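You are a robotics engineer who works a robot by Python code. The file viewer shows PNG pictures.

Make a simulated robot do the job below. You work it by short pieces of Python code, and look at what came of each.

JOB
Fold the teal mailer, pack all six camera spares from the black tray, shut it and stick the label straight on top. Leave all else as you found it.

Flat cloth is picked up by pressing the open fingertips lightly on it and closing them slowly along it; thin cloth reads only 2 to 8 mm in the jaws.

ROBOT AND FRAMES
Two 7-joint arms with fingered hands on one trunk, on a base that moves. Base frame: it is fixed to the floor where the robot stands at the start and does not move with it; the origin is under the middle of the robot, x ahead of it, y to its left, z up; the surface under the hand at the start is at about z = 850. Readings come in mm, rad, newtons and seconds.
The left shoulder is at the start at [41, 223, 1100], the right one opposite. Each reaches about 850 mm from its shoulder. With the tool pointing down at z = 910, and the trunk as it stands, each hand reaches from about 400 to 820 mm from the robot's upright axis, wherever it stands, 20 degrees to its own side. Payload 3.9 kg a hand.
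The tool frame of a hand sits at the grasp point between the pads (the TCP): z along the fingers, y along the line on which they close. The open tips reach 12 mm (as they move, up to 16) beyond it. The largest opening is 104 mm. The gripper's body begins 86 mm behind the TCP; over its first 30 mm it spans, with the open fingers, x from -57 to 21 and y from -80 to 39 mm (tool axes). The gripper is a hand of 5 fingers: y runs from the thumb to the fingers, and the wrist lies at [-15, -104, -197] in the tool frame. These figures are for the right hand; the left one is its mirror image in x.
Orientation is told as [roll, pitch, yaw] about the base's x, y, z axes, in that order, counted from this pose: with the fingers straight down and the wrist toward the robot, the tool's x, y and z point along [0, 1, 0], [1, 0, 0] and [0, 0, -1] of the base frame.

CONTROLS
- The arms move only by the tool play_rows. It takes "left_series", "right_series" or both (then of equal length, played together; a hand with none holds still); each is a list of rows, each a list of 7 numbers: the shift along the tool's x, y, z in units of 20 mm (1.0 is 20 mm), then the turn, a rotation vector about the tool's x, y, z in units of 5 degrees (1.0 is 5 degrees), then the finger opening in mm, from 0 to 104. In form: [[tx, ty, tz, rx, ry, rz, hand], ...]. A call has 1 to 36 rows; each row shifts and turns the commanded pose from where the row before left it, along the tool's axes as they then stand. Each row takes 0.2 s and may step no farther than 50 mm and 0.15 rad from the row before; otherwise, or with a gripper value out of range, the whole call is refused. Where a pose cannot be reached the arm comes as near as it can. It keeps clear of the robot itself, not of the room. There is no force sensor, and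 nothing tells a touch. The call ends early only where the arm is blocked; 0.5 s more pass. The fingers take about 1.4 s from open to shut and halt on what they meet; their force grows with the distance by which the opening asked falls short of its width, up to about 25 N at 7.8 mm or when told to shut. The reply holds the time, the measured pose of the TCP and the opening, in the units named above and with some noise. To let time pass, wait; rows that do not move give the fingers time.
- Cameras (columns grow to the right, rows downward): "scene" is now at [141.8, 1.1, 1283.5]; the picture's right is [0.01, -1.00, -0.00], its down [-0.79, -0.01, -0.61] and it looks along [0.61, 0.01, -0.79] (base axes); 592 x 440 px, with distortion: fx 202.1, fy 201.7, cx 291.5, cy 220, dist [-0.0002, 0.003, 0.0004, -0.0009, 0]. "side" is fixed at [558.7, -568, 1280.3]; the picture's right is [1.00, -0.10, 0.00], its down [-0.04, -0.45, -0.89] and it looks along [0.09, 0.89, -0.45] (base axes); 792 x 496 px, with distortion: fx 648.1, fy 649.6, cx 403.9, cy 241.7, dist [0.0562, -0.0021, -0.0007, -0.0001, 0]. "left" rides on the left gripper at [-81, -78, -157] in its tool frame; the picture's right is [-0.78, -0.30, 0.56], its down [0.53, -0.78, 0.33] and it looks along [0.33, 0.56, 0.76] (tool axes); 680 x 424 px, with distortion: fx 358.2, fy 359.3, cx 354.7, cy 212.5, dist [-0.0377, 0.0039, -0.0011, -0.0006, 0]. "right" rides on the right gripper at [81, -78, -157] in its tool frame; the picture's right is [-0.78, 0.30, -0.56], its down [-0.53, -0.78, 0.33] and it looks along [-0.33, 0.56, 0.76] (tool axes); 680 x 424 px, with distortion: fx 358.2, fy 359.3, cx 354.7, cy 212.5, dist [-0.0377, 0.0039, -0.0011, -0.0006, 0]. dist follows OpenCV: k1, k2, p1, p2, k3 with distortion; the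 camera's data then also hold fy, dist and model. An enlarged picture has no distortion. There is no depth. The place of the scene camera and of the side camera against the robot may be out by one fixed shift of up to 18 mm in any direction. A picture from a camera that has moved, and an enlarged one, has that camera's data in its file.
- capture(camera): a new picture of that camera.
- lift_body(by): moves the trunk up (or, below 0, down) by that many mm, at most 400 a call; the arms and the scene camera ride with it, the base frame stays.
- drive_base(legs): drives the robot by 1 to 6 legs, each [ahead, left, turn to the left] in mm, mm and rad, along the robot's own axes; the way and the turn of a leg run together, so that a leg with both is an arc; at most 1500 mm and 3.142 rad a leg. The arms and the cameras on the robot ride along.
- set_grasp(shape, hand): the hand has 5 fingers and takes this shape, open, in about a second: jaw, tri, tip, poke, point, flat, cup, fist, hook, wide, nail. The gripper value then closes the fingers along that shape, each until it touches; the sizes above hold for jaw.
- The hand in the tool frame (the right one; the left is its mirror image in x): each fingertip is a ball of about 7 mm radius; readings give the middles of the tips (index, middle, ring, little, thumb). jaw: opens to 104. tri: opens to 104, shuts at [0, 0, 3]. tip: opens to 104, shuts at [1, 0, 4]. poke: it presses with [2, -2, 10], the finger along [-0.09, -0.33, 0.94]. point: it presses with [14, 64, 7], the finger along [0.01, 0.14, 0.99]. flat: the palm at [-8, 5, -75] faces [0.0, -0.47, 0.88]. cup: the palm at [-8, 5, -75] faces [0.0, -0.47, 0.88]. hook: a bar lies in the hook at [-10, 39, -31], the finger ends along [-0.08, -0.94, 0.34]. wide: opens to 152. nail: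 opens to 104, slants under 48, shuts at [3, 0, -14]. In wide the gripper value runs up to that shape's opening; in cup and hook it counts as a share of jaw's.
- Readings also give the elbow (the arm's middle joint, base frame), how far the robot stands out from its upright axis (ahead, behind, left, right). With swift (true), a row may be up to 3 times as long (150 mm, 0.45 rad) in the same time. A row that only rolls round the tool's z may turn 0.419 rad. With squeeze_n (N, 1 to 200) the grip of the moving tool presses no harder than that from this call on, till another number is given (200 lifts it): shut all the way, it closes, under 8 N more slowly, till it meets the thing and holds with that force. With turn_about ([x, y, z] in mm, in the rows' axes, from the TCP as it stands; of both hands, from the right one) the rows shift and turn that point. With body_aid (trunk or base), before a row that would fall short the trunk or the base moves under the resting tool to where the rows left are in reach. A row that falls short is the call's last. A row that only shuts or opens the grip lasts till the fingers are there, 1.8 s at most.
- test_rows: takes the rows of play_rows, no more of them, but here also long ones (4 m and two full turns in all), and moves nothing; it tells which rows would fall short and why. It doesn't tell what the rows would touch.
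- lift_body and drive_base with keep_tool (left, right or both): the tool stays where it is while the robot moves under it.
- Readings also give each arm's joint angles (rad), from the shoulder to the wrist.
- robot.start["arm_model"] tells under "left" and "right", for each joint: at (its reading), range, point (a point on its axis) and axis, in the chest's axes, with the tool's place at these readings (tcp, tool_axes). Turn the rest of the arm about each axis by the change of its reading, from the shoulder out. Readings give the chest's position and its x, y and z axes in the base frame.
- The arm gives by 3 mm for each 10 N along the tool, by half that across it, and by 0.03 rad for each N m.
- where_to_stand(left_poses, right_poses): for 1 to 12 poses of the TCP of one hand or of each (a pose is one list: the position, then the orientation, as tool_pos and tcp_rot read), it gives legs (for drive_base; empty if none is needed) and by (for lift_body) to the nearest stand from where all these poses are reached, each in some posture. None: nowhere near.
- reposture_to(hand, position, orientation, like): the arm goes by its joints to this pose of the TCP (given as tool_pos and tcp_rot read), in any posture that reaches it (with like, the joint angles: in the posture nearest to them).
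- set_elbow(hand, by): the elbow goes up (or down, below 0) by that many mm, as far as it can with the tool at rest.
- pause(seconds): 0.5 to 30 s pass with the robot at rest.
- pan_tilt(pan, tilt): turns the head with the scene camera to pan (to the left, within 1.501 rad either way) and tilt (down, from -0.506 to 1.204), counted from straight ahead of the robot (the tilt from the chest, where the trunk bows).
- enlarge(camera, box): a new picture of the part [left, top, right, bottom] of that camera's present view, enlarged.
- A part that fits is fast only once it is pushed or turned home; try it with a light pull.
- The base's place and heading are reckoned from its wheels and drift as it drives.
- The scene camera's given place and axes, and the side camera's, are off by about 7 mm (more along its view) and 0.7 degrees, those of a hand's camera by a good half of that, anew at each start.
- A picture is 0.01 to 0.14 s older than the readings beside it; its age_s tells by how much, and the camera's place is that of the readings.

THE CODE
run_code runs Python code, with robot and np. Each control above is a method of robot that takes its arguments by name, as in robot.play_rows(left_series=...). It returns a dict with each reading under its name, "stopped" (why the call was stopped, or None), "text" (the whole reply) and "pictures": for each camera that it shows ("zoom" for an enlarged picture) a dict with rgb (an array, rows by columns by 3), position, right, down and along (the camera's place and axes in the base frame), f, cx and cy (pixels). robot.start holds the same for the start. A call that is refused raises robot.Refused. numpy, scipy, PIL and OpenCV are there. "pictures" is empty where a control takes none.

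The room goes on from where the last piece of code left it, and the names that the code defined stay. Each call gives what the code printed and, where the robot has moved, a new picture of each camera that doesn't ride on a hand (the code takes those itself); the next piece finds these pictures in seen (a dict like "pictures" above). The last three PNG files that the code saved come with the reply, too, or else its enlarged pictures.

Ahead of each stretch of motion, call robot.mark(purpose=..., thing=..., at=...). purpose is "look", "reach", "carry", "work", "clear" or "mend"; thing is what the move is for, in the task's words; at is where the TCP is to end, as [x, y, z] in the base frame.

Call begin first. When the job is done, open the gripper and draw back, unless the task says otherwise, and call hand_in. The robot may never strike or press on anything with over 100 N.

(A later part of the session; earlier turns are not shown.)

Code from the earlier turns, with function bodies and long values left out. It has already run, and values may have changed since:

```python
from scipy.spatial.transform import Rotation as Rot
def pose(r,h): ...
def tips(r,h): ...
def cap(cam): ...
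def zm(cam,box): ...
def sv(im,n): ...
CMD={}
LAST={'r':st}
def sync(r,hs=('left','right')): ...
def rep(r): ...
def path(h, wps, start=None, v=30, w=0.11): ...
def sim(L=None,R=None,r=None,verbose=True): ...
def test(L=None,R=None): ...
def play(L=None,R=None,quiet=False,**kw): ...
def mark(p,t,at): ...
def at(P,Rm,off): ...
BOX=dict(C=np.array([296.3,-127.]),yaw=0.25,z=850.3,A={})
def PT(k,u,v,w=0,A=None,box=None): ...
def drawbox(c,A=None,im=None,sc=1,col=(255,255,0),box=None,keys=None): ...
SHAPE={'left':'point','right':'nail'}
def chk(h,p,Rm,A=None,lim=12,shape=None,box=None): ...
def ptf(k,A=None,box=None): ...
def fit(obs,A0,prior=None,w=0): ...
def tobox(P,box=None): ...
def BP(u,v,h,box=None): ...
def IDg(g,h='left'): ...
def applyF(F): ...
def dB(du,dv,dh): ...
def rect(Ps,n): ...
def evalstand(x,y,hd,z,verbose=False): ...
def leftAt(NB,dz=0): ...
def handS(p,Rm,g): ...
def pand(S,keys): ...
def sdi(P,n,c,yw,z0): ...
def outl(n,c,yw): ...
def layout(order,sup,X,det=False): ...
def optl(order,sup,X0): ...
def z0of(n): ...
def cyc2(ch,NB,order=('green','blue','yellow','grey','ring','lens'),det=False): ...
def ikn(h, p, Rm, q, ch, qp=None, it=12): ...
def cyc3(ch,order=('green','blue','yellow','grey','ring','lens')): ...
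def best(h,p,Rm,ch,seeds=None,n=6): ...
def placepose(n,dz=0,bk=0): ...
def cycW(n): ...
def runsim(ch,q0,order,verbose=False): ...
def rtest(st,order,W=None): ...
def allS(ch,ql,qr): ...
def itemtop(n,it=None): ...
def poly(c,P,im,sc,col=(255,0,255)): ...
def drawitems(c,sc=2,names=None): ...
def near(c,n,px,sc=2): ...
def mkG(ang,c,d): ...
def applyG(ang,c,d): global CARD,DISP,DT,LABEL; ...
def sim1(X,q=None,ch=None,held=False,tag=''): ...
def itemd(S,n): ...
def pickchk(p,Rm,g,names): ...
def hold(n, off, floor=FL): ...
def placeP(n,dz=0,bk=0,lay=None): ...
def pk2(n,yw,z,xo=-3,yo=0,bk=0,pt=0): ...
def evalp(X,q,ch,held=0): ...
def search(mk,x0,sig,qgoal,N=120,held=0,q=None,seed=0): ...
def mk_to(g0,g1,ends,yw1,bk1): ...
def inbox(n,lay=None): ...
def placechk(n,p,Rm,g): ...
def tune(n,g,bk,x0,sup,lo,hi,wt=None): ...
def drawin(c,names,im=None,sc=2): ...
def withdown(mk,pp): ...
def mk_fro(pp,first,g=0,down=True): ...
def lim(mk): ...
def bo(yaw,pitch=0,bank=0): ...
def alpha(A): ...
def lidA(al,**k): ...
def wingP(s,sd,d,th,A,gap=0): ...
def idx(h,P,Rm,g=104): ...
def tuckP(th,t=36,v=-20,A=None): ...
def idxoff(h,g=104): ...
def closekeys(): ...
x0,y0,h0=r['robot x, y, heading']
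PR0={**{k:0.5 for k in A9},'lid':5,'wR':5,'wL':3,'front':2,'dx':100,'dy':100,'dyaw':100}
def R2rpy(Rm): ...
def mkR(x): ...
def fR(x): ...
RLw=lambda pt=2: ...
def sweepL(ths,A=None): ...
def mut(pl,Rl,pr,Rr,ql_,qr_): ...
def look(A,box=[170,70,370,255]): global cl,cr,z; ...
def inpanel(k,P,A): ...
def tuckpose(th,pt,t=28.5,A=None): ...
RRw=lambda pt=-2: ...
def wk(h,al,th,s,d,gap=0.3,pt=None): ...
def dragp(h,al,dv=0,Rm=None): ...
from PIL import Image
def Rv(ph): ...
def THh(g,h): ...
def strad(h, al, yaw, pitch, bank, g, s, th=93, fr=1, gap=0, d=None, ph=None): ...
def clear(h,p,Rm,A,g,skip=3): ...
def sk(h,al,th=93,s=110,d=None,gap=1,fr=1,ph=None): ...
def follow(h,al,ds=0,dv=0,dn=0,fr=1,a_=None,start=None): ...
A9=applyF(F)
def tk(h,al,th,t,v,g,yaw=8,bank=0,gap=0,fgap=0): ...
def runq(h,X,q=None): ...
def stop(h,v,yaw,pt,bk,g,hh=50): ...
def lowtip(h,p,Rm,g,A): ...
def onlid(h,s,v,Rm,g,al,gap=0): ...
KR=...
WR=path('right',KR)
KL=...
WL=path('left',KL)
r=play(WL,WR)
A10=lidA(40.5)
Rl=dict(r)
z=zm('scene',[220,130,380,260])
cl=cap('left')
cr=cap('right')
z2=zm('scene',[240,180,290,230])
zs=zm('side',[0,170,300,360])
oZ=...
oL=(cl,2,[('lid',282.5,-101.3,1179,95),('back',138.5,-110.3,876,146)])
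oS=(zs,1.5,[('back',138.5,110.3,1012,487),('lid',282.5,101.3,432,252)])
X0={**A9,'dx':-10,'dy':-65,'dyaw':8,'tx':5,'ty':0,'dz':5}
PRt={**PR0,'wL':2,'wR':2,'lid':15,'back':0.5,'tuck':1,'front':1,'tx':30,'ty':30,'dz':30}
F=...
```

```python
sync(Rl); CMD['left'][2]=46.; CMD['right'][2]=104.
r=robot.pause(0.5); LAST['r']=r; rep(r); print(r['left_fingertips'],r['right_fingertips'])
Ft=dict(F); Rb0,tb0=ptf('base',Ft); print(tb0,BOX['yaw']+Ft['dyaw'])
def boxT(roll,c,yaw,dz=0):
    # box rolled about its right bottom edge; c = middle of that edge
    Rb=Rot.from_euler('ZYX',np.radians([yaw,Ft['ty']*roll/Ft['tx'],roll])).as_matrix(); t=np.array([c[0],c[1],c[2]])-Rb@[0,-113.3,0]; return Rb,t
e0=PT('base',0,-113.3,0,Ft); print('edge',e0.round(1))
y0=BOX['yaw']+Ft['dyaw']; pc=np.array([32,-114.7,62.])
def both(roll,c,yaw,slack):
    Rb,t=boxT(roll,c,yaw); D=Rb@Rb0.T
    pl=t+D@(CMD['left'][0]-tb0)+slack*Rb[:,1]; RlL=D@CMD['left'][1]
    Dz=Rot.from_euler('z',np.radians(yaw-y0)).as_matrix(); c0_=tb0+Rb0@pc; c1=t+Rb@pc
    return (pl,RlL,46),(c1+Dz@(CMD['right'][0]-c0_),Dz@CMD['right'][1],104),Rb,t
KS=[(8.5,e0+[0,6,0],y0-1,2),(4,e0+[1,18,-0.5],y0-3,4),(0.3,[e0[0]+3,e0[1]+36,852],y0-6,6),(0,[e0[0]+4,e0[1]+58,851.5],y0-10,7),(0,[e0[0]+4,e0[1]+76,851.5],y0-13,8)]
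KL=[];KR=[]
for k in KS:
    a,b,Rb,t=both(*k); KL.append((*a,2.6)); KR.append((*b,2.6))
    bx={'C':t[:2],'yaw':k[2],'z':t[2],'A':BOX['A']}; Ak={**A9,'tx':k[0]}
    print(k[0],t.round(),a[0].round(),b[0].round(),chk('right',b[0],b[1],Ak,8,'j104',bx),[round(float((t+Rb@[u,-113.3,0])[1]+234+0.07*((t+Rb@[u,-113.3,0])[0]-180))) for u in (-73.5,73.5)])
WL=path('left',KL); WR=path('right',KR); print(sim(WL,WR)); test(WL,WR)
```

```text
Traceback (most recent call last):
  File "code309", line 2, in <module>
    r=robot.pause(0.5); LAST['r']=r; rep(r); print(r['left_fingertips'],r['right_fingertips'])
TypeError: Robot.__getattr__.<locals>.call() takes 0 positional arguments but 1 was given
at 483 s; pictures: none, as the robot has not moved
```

```python
r=robot.pause(seconds=0.5); LAST['r']=r; rep(r); print(r['left_fingertips'],r['right_fingertips'])
Ft=dict(F); Rb0,tb0=ptf('base',Ft); print(tb0,BOX['yaw']+Ft['dyaw'])
def boxT(roll,c,yaw,dz=0):
    # box rolled about its right bottom edge; c = middle of that edge
    Rb=Rot.from_euler('ZYX',np.radians([yaw,Ft['ty']*roll/Ft['tx'],roll])).as_matrix(); t=np.array([c[0],c[1],c[2]])-Rb@[0,-113.3,0]; return Rb,t
e0=PT('base',0,-113.3,0,Ft); print('edge',e0.round(1))
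y0=BOX['yaw']+Ft['dyaw']; pc=np.array([32,-114.7,62.])
def both(roll,c,yaw,slack):
    Rb,t=boxT(roll,c,yaw); D=Rb@Rb0.T
    pl=t+D@(CMD['left'][0]-tb0)+slack*Rb[:,1]; RlL=D@CMD['left'][1]
    Dz=Rot.from_euler('z',np.radians(yaw-y0)).as_matrix(); c0_=tb0+Rb0@pc; c1=t+Rb@pc
    return (pl,RlL,46),(c1+Dz@(CMD['right'][0]-c0_),Dz@CMD['right'][1],104),Rb,t
KS=[(8.5,e0+[0,6,0],y0-1,2),(4,e0+[1,18,-0.5],y0-3,4),(0.3,[e0[0]+3,e0[1]+36,852],y0-6,6),(0,[e0[0]+4,e0[1]+58,851.5],y0-10,7),(0,[e0[0]+4,e0[1]+76,851.5],y0-13,8)]
KL=[];KR=[]
for k in KS:
    a,b,Rb,t=both(*k); KL.append((*a,2.6)); KR.append((*b,2.6))
    bx={'C':t[:2],'yaw':k[2],'z':t[2],'A':BOX['A']}; Ak={**A9,'tx':k[0]}
    print(k[0],t.round(),a[0].round(),b[0].round(),chk('right',b[0],b[1],Ak,8,'j104',bx),[round(float((t+Rb@[u,-113.3,0])[1]+234+0.07*((t+Rb@[u,-113.3,0])[0]-180))) for u in (-73.5,73.5)])
WL=path('left',KL); WR=path('right',KR); print(sim(WL,WR)); test(WL,WR)
```

```text
t 483.6 stopped None
  left [ 389.5 -123.3 1025.4] err [-0.3 -1.  -1.2] [-0.  -0.1  0. ] g 47.3 q [2.0, 0.43, -1.86, 1.67, 1.57, -1.21, 1.13] clr (170, 376, 230)
  right [ 478.  -241.5  900.6] err [ 0.2 -2.3  0. ] [-0.8 -0.3 -0.4] g 101.0 q [1.33, 0.41, -1.34, 0.97, 1.95, -0.99, -0.61] clr (556, 270, 108)
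[[-6.2, 24.1, 2.6], [10.2, 22.2, 1.3], [28.3, 20.8, -0.3], [42.4, 23.2, -11.5], [19.4, -40.9, -0.8]] [[6.2, 58.2, 3.1], [-11.3, 59.0, 3.8], [-27.2, 59.0, 0.3], [-42.5, 56.6, -19.8], [-0.8, -59.3, 1.9]]
[ 405.767 -156.03   876.1  ] 5.999999999999998
edge [ 417.6 -266.3  853.1]
8.5 [ 408. -149.  870.] [ 392. -104. 1018.] [ 478. -231.  901.] ['thumb[20/20]-eBR 3', 'thumb[20/20]-oR -0', 'thumb[15/20]-sR 0', 'thumb[20/20]-iR 6'] [-21, 2]
4 [ 413. -135.  861.] [ 398.  -77. 1005.] [ 480. -216.  901.] ['thumb[20/20]-eBR 1', 'thumb[20/20]-oR -2', 'thumb[15/20]-sR 0', 'thumb[20/20]-iR 5'] [-7, 11]
0.3 [ 421. -117.  853.] [409. -47. 993.] [ 484. -197.  901.] ['thumb[20/20]-eBR -0', 'thumb[20/20]-oR -3', 'thumb[15/20]-sR 1', 'thumb[20/20]-iR 3'] [15, 26]
0 [429. -95. 852.] [423. -23. 992.] [ 487. -180.  900.] ['thumb[20/20]-eBR -1', 'thumb[20/20]-oR -4', 'thumb[15/20]-sR 1', 'thumb[20/20]-iR 3'] [43, 43]
0 [435. -78. 852.] [433.  -4. 992.] [ 488. -165.  900.] ['thumb[20/20]-eBR -1', 'thumb[20/20]-oR -4', 'thumb[15/20]-sR 1', 'thumb[20/20]-iR 3'] [64, 57]
sim rows 13 card,wall,table,jointmargin,err {'left': [108.0, 330.0, 187.0, 0.7, 0.0], 'right': [481.0, 269.0, 96.0, 0.75, 0.0]} mutual 129
{'left': array([ 1.836,  0.832, -1.82 ,  1.655,  1.71 , -0.974,  0.485]), 'right': array([ 1.376,  0.348, -1.488,  1.124,  1.732, -0.717, -0.105])}
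every row is in reach
left fingertips at the last pose, as now bent (base frame): [[449.0, -27.0, 977.0], [456.0, -11.0, 975.0], [465.0, 4.0, 973.0], [477.0, 15.0, 981.0], [409.0, 29.0, 988.0]]
right fingertips at the last pose, as now bent (base frame): [[535.0, -119.0, 904.0], [546.0, -131.0, 899.0], [555.0, -145.0, 898.0], [563.0, -164.0, 912.0], [442.0, -188.0, 889.0]]
at 484 s; pictures: scene, side
```

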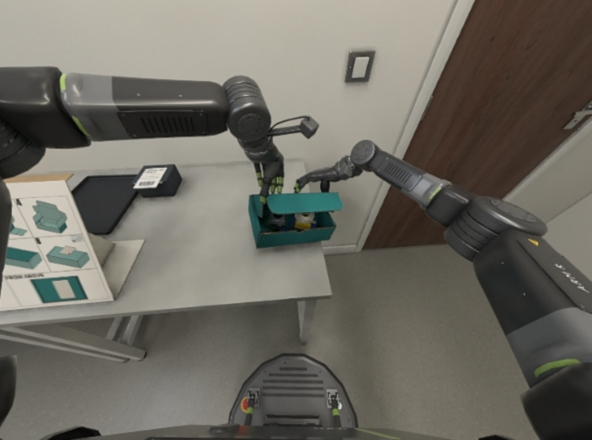

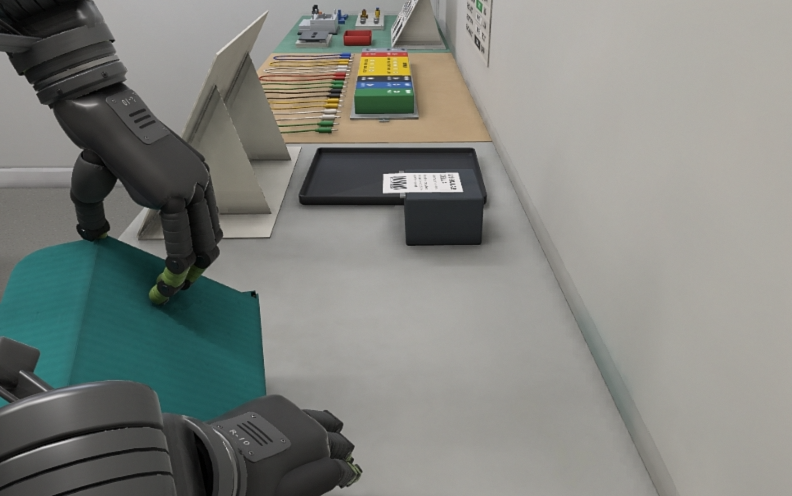

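```python
mark('mend','mailer: set it flat and back on the table',WL[-1][0]); r=play(WL,WR)
print(r['left_fingertips'],r['right_fingertips'])
BOX['C']=np.array([435.,-78.]); BOX['yaw']=y0-13
A9.update(lid=50.3,back=89.4,front=87.3)
look(A9)
```

```text
t 486.8 stopped None
  left [434.5  -4.7 986.9] err [ 1.2 -0.6 -4.9] [0.2 0.3 0.5] g 46.9 q [1.83, 0.83, -1.82, 1.66, 1.7, -0.98, 0.5] clr (105, 330, 183)
  right [ 491.2 -165.8  899.1] err [ 2.8 -0.7 -1.2] [-1.4  0.2 -0.1] g 98.9 q [1.39, 0.34, -1.5, 1.13, 1.71, -0.73, -0.07] clr (477, 270, 97)
[[-6.2, 24.1, 2.6], [10.8, 22.8, 3.6], [28.3, 20.8, -0.3], [42.4, 23.2, -11.5], [10.4, -40.4, 1.1]] [[6.2, 58.2, 3.1], [-11.3, 59.0, 3.8], [-27.2, 59.0, 0.3], [-42.5, 56.6, -19.8], [1.0, -58.2, 2.7]]
at 487 s; pictures: scene, side, a.png, b.png, c.png
```

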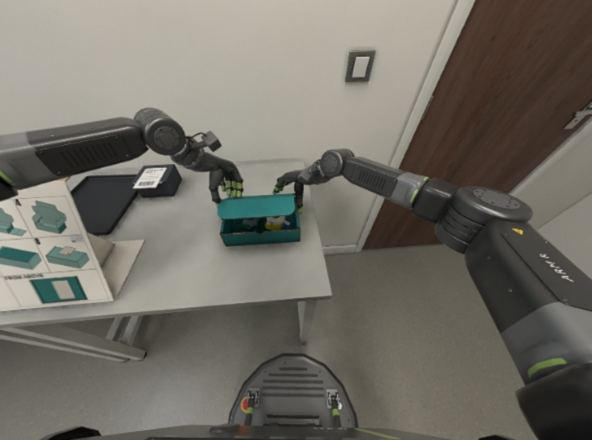

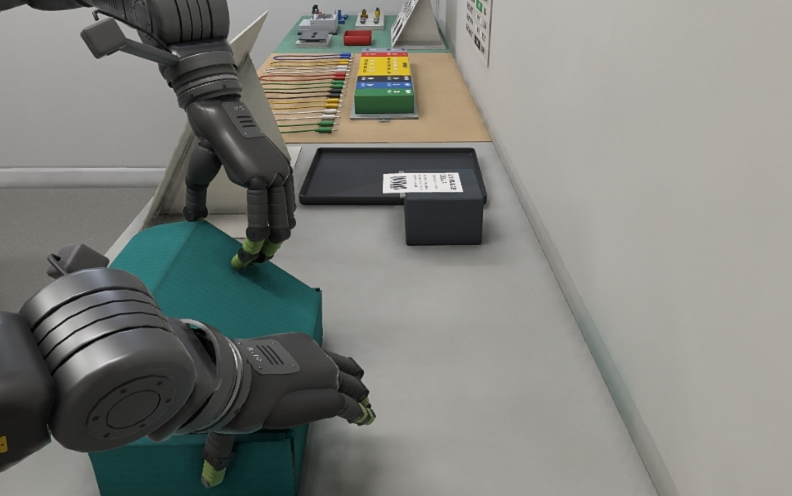

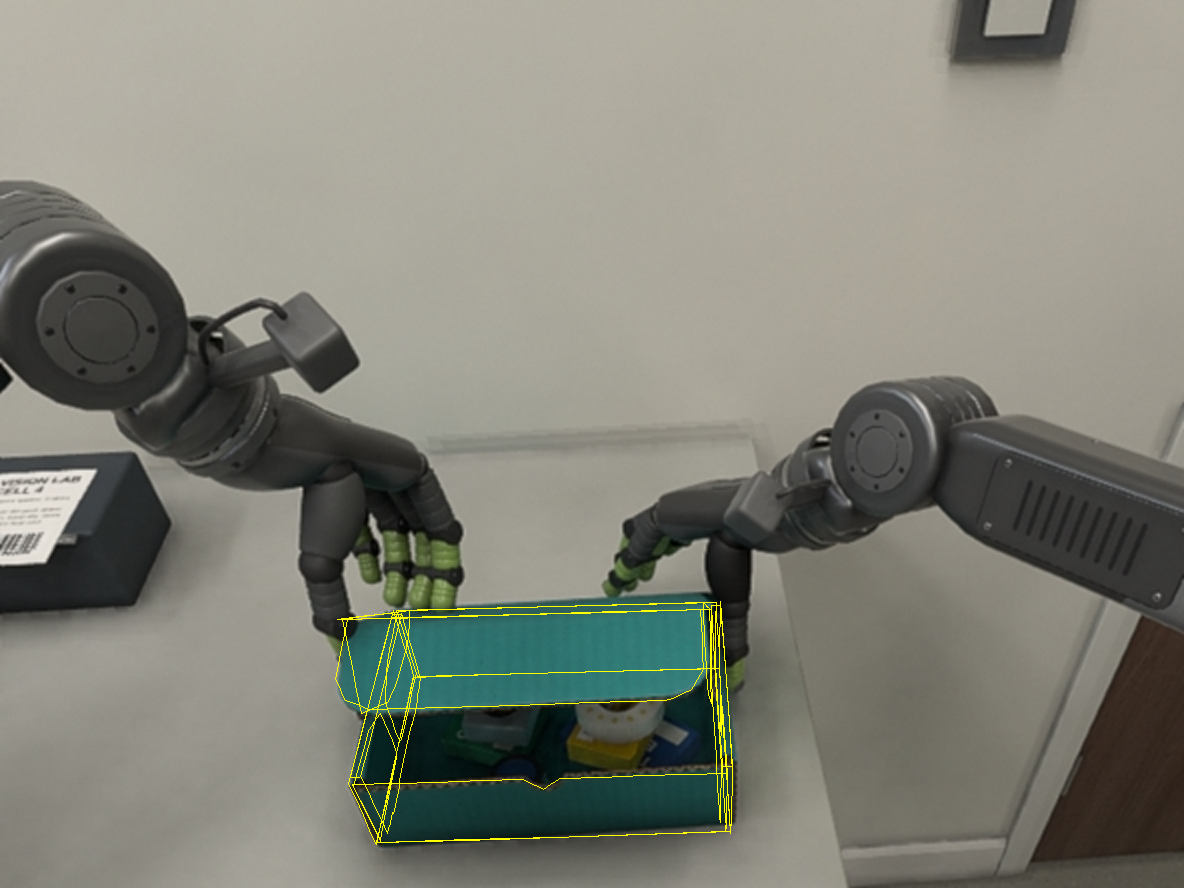

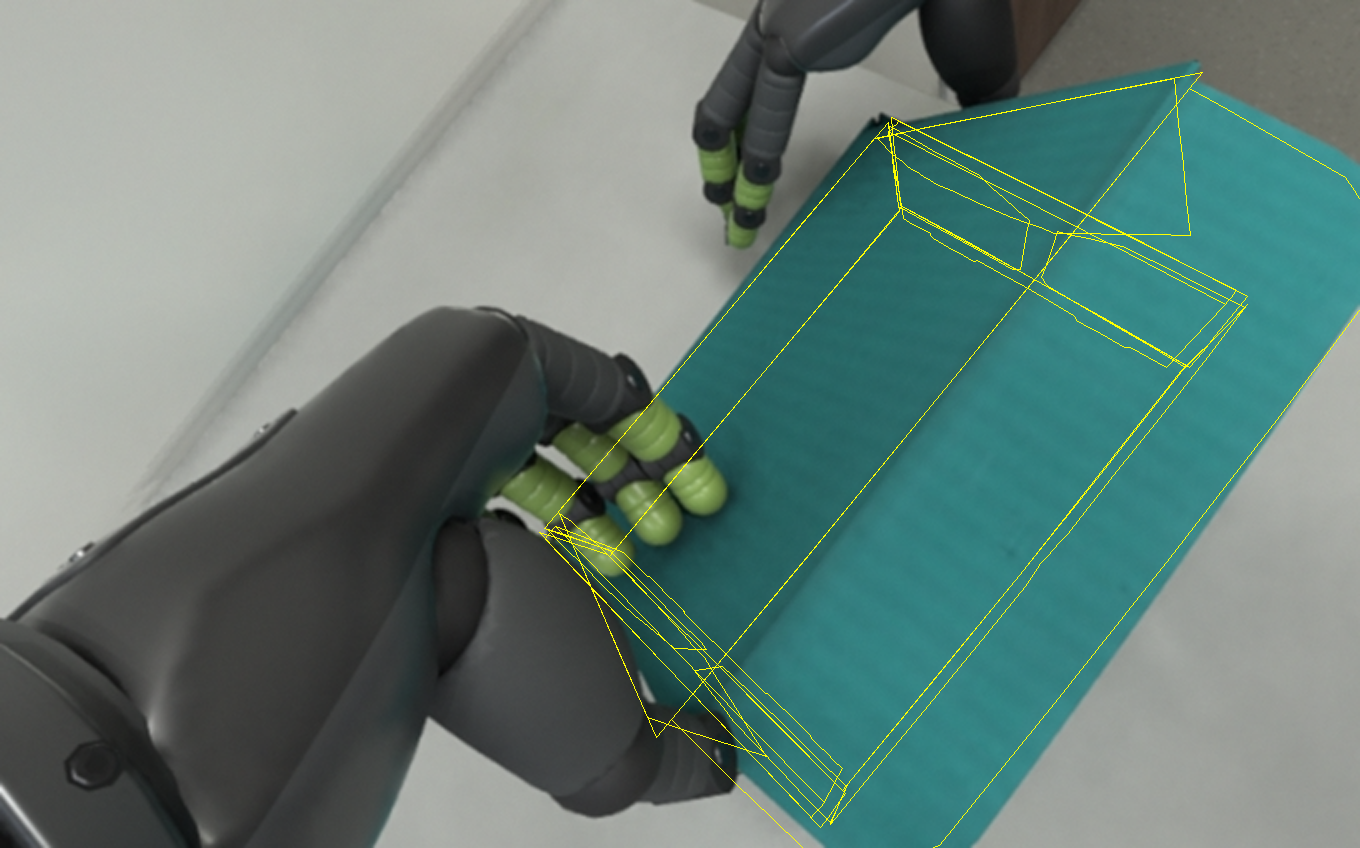

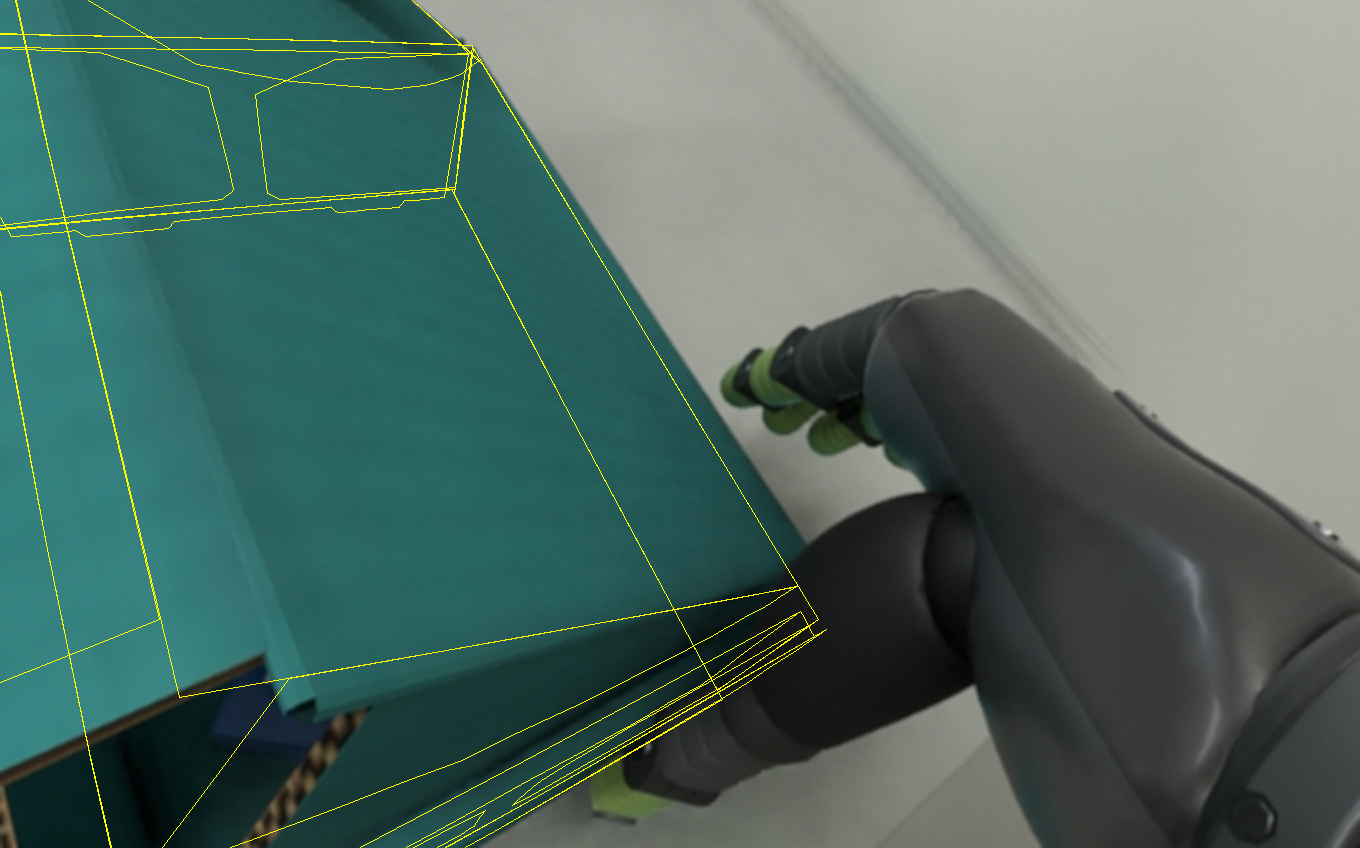

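```python
r=LAST['r']; rep(r)
z=zm('scene',[190,150,330,260]); cl=cap('left'); cr=cap('right'); sd=cap('side')
Image.fromarray(z['rgb']).resize((z['rgb'].shape[1]*2,z['rgb'].shape[0]*2),Image.LANCZOS).save('a.png')
z2=zm('scene',[200,180,250,230]); Image.fromarray(z2['rgb']).resize((1184,880),Image.LANCZOS).save('b.png')
zs=zm('side',[110,170,350,320]); Image.fromarray(zs['rgb']).resize((1188,744),Image.LANCZOS).save('c.png')
```

```text
t 486.8 stopped None
  left [434.5  -4.7 986.9] err [ 1.2 -0.6 -4.9] [0.2 0.3 0.5] g 46.9 q [1.83, 0.83, -1.82, 1.66, 1.7, -0.98, 0.5] clr (105, 330, 183)
  right [ 491.2 -165.8  899.1] err [ 2.8 -0.7 -1.2] [-1.4  0.2 -0.1] g 98.9 q [1.39, 0.34, -1.5, 1.13, 1.71, -0.73, -0.07] clr (477, 270, 97)
at 487 s; pictures: a.png, b.png, c.png
```

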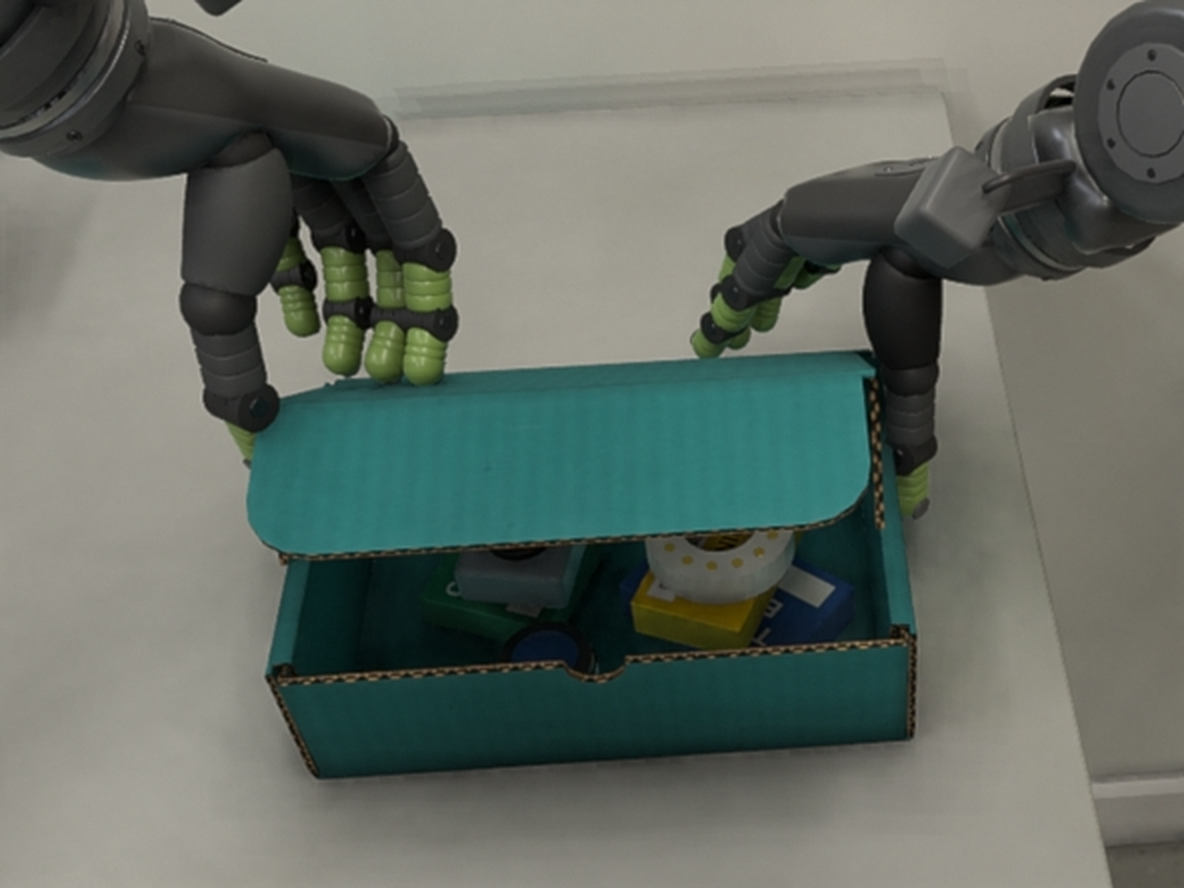

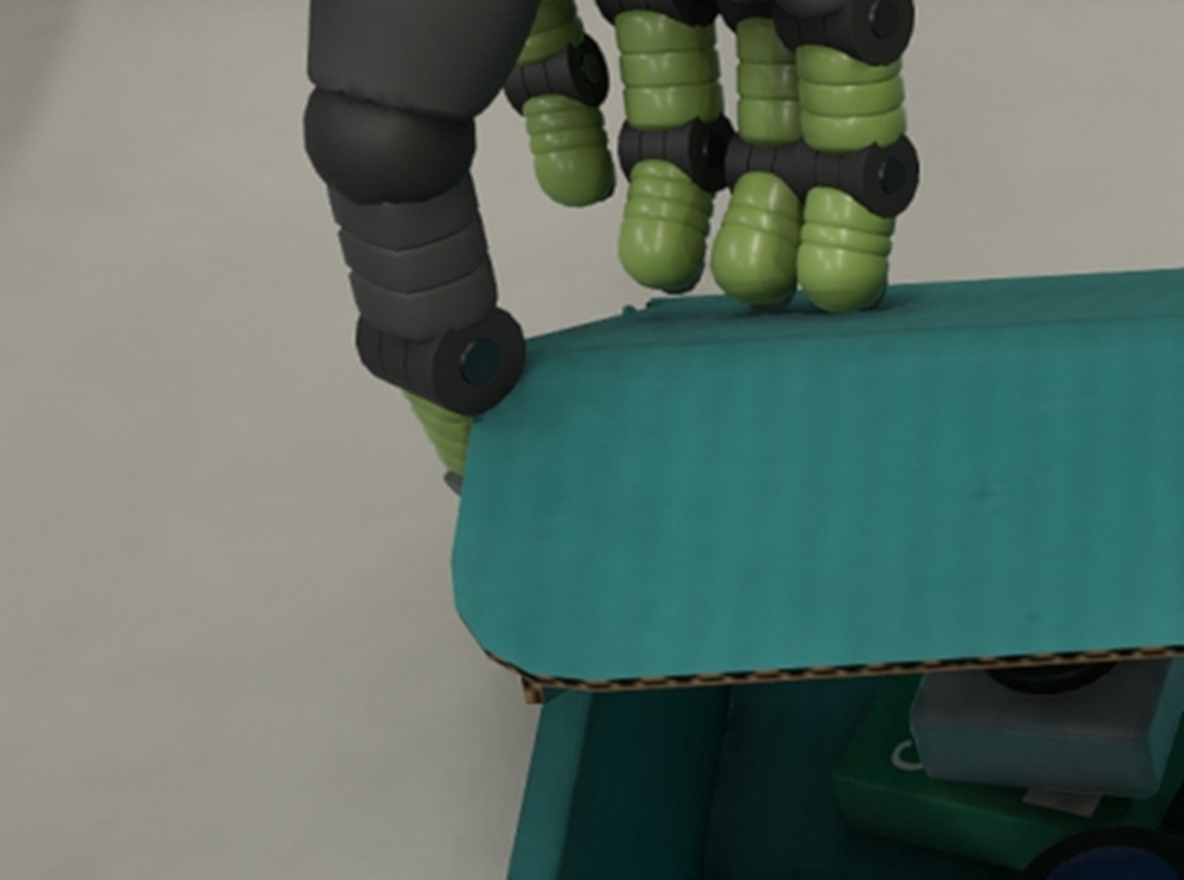

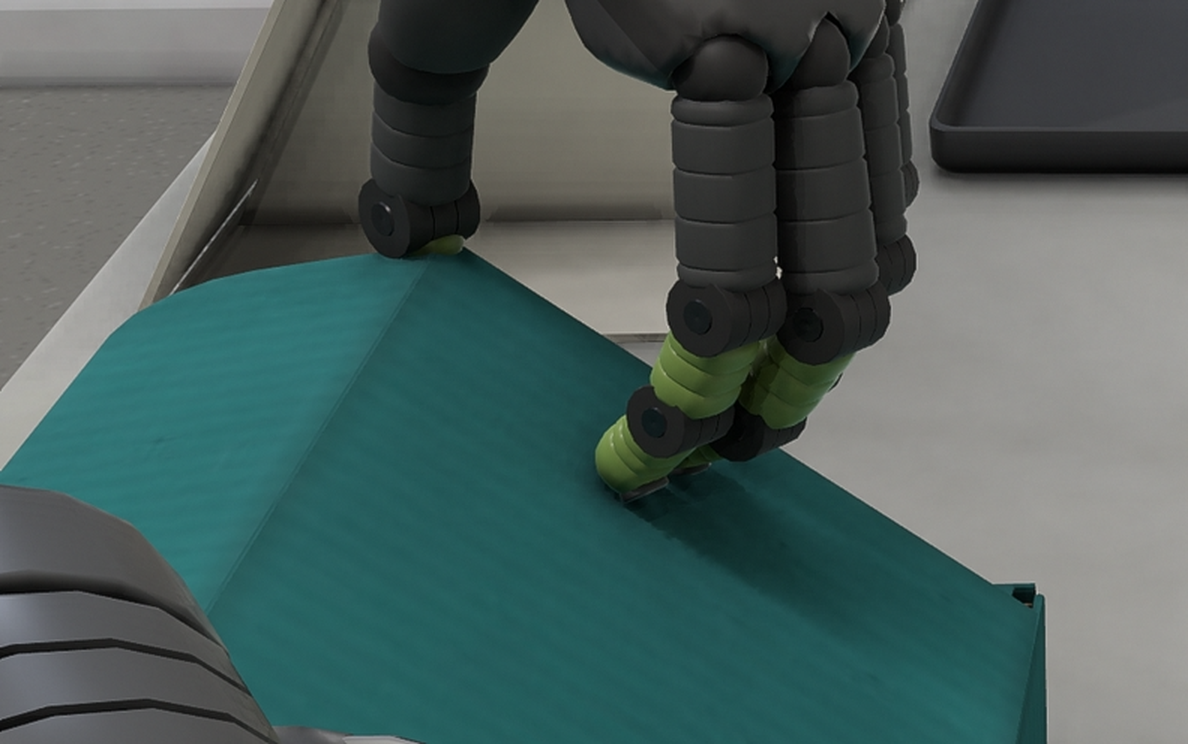

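```python
oZ=(z,2,[('base',-73.5,112,317,777),('base',-73.5,-112,910,738),('front',-138.5,110.3,276,682),('front',-138.5,-110.3,910,640),('lid',282.5,-101.3,874,375),('wL',256,156.5,282,562),('wR',256,-156.5,880,526),('back',138.5,110.3,337,381),('back',138.5,-110.3,872,353),('front',-138.5,11,565,665),('front',-138.5,-11,626,660),('tuck',341,70,322,556),('tuck',341,-70,805,527)])
oL=(cl,2,[('lid',282.5,-101.3,1197,64),('back',138.5,-110.3,874,122)])
oR=(cr,2,[('lid',282.5,-101.3,300,712),('back',138.5,110.3,462,42)])
oS=(zs,1.5,[('back',138.5,110.3,1040,598)])
X0={**A9,'dx':0,'dy':0,'dyaw':0,'tx':0,'ty':0,'dz':0}
for o in ([oZ],[oZ,oL,oR,oS]): F=fit(o,X0,prior={**PRt,'tuck':5})
print([PT('base',u,v,0,F).round(1).tolist() for u,v in ((-73.5,113.3),(73.5,113.3),(-73.5,-113.3),(73.5,-113.3))],alpha(F))
print('L in lid',inpanel('lid',tips(r,'left'),F).round(1)); print('R in base',inpanel('base',tips(r,'right'),F).round(1))
print(chk('right',*pose(r,'right'),F,8,'j104')); pl,Rl_=pose(r,'left'); Rlid=ptf('lid',F)[0]; print('left tool axes in lid frame',(Rlid.T@Rl_).round(2)); print(np.degrees(R2rpy(Rl_)).round(1))
```

```text
{'back': 89.4, 'lid': 50.9, 'front': 87.2, 'oR': 90.0, 'sR': 84.0, 'iR': 96.0, 'eBR': 90.0, 'eFR': 90.0, 'eFL': 90.0, 'eBL': 90.0, 'oL': 90.1, 'sL': 84.0, 'iL': 96.0, 'wR': 89.7, 'wL': 88.6, 'tuck': 47.7, 'dx': -0.2, 'dy': -0.2, 'dyaw': 2.4, 'tx': 0.0, 'ty': -0.9, 'dz': 3.7} rms 1.08 max 4.5
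{'back': 89.1, 'lid': 51.5, 'front': 86.6, 'oR': 90.0, 'sR': 84.0, 'iR': 96.0, 'eBR': 90.0, 'eFR': 90.0, 'eFL': 90.0, 'eBL': 90.0, 'oL': 90.1, 'sL': 84.0, 'iL': 96.0, 'wR': 89.5, 'wL': 87.6, 'tuck': 48.1, 'dx': 1.4, 'dy': -0.3, 'dyaw': 2.3, 'tx': 0.1, 'ty': -0.4, 'dz': 1.3} rms 1.27 max 4.5
[[372.4, 40.6, 851.8], [518.9, 28.6, 852.8], [353.9, -185.2, 851.4], [500.4, -197.2, 852.4]] 39.400000000000006
L in lid [[228.5  56.6  -8.9]
 [221.2  72.1  -9. ]
 [216.2  88.9 -13.4]
 [212.2 101.4 -25.8]
 [272.5 101.   14.1]]
R in base [[ 102.3  -40.2   51.5]
 [ 114.   -52.1   46.2]
 [ 124.5  -64.6   45.3]
 [ 134.4  -82.6   60.2]
 [  16.8 -118.3   38.3]]
['thumb[20/20]-eBR 0', 'thumb[20/20]-oR -3', 'thumb[15/20]-sR 1', 'thumb[20/20]-iR 4']
left tool axes in lid frame [[-0.46 -0.79 -0.4 ]
 [ 0.88 -0.46 -0.11]
 [-0.09 -0.4   0.91]]
[-12.9  10.8 -32.5]
at 487 s; pictures: none, as the robot has not moved
```

```python
F.update(tx=0,ty=0,dz=0); A9=applyF(F); a1=alpha(A9); nL=ptf('lid',A9)[0][:,2]
pl,Rl_=pose(r,'left'); pc_=CMD['left'][0]
KL=[(pc_+dB(0,13,-2),None,46,2),(pl+dB(0,23,0),None,54,1.5),(pl+dB(0,28,0),None,62,1.5)]
WL=path('left',KL)
Rm=CMD['right'][1]; pS=at(BP(84.5,-45,53),Rm,IDg(104,'right'))
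WR=path('right',[(CMD['right'][0],None,104,2),(CMD['right'][0]+dB(-2,-4,0),None,104,1),(pS,None,104,2)])
print(chk('right',pS,Rm,A9,8,'j104'),chk('left',*WL[-1][:2],A9,10,'j62'),inpanel('lid',[WL[-1][0]+WL[-1][1]@IDg(62,'left'),WL[-1][0]+WL[-1][1]@THh(62,'left')],A9).round(1))
sim(WL,WR)
mark('mend',"free the left thumb from the lid's corner",WL[-1][0]); r=play(WL,WR); SHAPE['left']='j62'
print(r['left_fingertips'],inpanel('lid',tips(r,'left'),A9).round(1),tobox(tips(r,'right')).round(1))
look(A9); zs=zm('side',[110,170,350,320]); Image.fromarray(zs['rgb']).resize((1188,744),Image.LANCZOS).save('c.png')
```

```text
['index[18/20]-back 1', 'index[18/20]-lid 1', 'thumb[20/20]-eBR 6', 'thumb[20/20]-eFR 6', 'thumb[20/20]-oR 2', 'thumb[15/20]-sR 6'] ['index[18/18]-lid 6', 'mid[20/20]-lid 7', 'mid[20/20]-wL 9', 'thumb[20/20]-wL 9'] [[219.2  78.  -14.3]
 [276.7 119.   15.6]]
sim rows 5 card,wall,table,jointmargin,err {'left': [96.0, 328.0, 182.0, 0.75, 0.1], 'right': [481.0, 272.0, 93.0, 0.76, 0.0]} mutual 163
t 488.3 stopped None
  left [436.7  19.6 980.1] err [-0.1 -3.6 -6.8] [0.8 1.  0.2] g 63.7 q [1.82, 0.88, -1.81, 1.66, 1.72, -1.0, 0.44] clr (94, 329, 175)
  right [ 475.  -159.1  894.4] err [ 1.8  9.8 -3. ] [-1.   0.1 -1. ] g 99.3 q [1.39, 0.39, -1.54, 1.25, 1.63, -0.68, 0.05] clr (471, 288, 93)
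[[-5.7, 39.0, 4.0], [10.6, 38.7, 3.9], [28.4, 37.5, -0.1], [42.2, 41.2, -12.1], [-1.3, -40.2, 2.2]] [[212.8  74.2  -8.5]
 [205.6  88.7 -10.1]
 [199.9 105.4 -15. ]
 [195.3 117.1 -28.8]
 [274.7 114.7  20.3]] [[  85.9  -35.6   49.1]
 [  97.5  -47.7   43.8]
 [ 107.8  -60.2   42.9]
 [ 117.2  -78.6   57.7]
 [  -2.9 -106.8   36.5]]
at 488 s; pictures: scene, side, a.png, b.png, c.png
```

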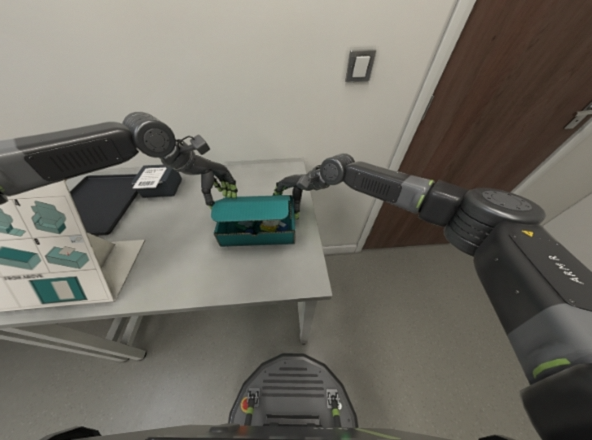

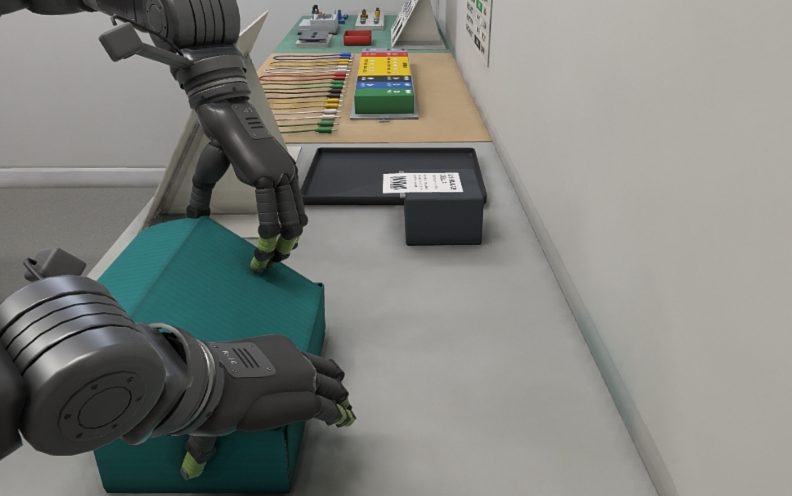

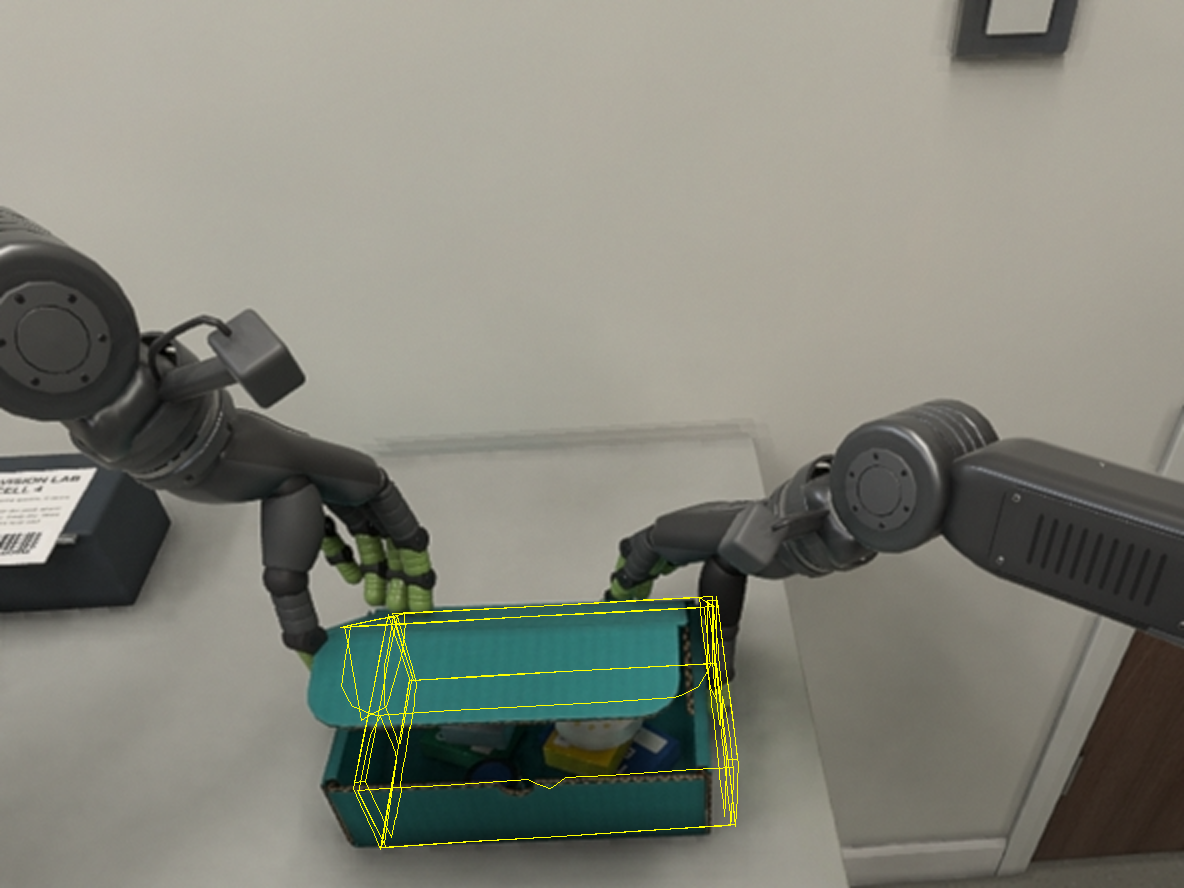

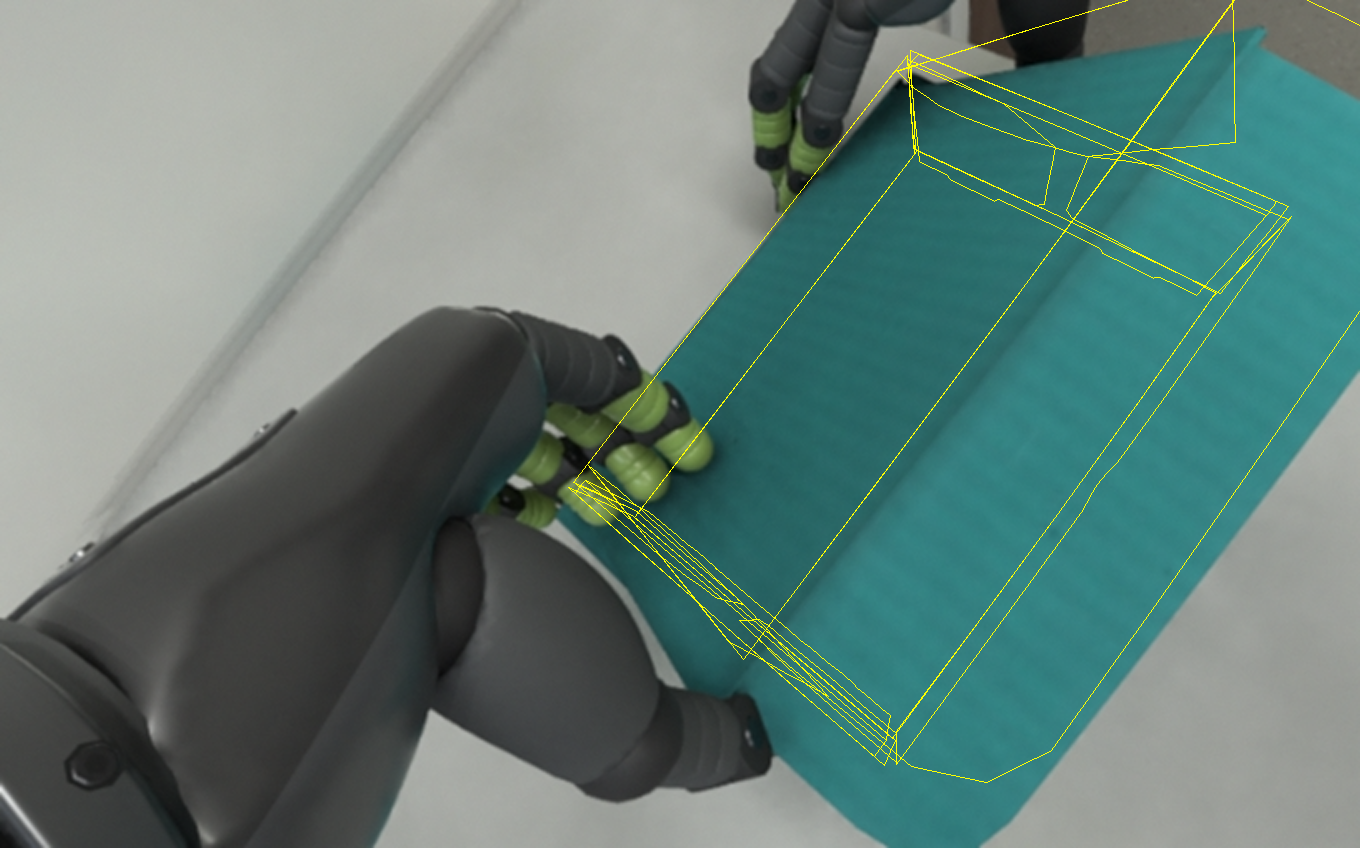

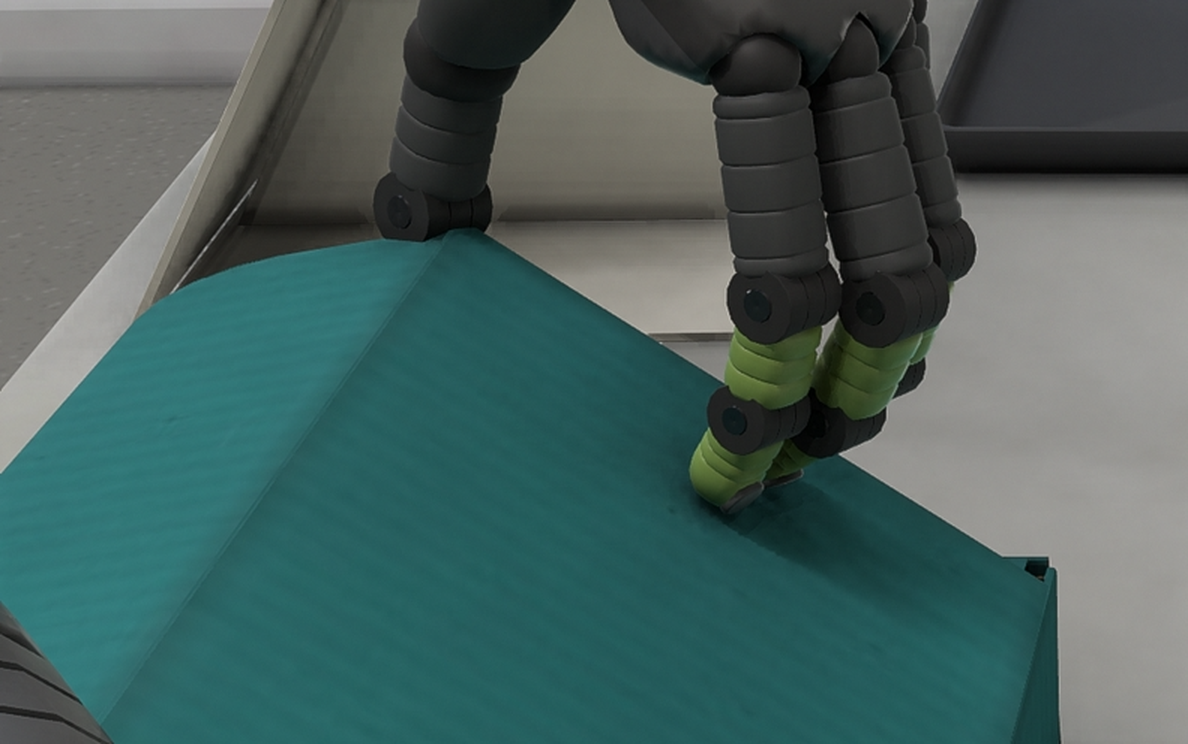

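```python
sync(r); CMD['left'][2]=62.; CMD['right'][2]=104.
oZ=(z,2,[('base',-73.5,112,352,846),('base',-73.5,-112,709,833),('front',-138.5,110.3,324,789),('front',-138.5,-110.3,709,776),('lid',282.5,-101.3,686,624),('wR',256,-156.5,692,712),('back',138.5,110.3,371,612),('front',-138.5,11,498,784),('front',-138.5,-11,533,783),('tuck',341,70,350,725),('tuck',341,-70,640,716)])
oL=(cl,2,[('lid',282.5,-101.3,1263,28),('back',138.5,-110.3,897,84)])
oS=(zs,1.5,[('back',138.5,110.3,1052,572),('lid',282.5,101.3,478,231)])
X0={**A9,'dx':0,'dy':15,'dyaw':0}
for o in ([oZ],[oZ,oL,oS]): F=fit(o,X0,prior={**PR0,'wL':1,'wR':1,'lid':15,'back':0.5,'tuck':5,'front':1})
A9=applyF(F); print(alpha(A9),BOX['C'],BOX['yaw'])
print(inpanel('lid',tips(r,'left'),A9).round(1),tobox(tips(r,'right')).round(1)); print(chk('left',*CMD['left'][:2],A9,8,'j62'),chk('right',*CMD['right'][:2],A9,8,'j104'))
sv(drawbox(z,A9,sc=2),'a.png'); sv(drawbox(cl,A9,sc=2),'b.png'); sv(drawbox(cr,A9,sc=2),'c.png')
```

```text
{'back': 89.1, 'lid': 53.6, 'front': 86.4, 'oR': 90.0, 'sR': 84.0, 'iR': 96.0, 'eBR': 90.0, 'eFR': 90.0, 'eFL': 90.0, 'eBL': 90.0, 'oL': 90.1, 'sL': 84.0, 'iL': 96.0, 'wR': 88.3, 'wL': 87.6, 'tuck': 45.8, 'dx': -0.7, 'dy': 15.3, 'dyaw': -1.7} rms 1.73 max 6.2
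{'back': 88.9, 'lid': 53.7, 'front': 86.2, 'oR': 90.0, 'sR': 84.0, 'iR': 96.0, 'eBR': 90.0, 'eFR': 90.0, 'eFL': 90.0, 'eBL': 90.0, 'oL': 90.1, 'sL': 84.0, 'iL': 96.0, 'wR': 88.2, 'wL': 87.6, 'tuck': 46.7, 'dx': -0.3, 'dy': 15.3, 'dyaw': -1.8} rms 1.88 max 6.4
37.39999999999999 [436.1 -63. ] -6.500000000000002
[[212.9  59.7 -10.7]
 [206.   74.4 -11.8]
 [200.6  91.3 -16.2]
 [195.7 103.4 -29.6]
 [276.7  98.2  16.6]] [[  89.   -48.1   49.1]
 [ 100.9  -59.8   43.8]
 [ 111.6  -72.    42.9]
 [ 121.7  -90.    57.7]
 [   2.4 -122.    36.5]]
['index[18/18]-lid 2', 'mid[20/20]-lid 3', 'thumb[17/20]-lid -8', 'thumb[17/20]-tuck -5', 'thumb[20/20]-wL -3'] ['index[16/20]-back 6', 'index[16/20]-lid 6', 'thumb[20/20]-oR 6']
at 488 s; pictures: a.png, b.png, c.png
```

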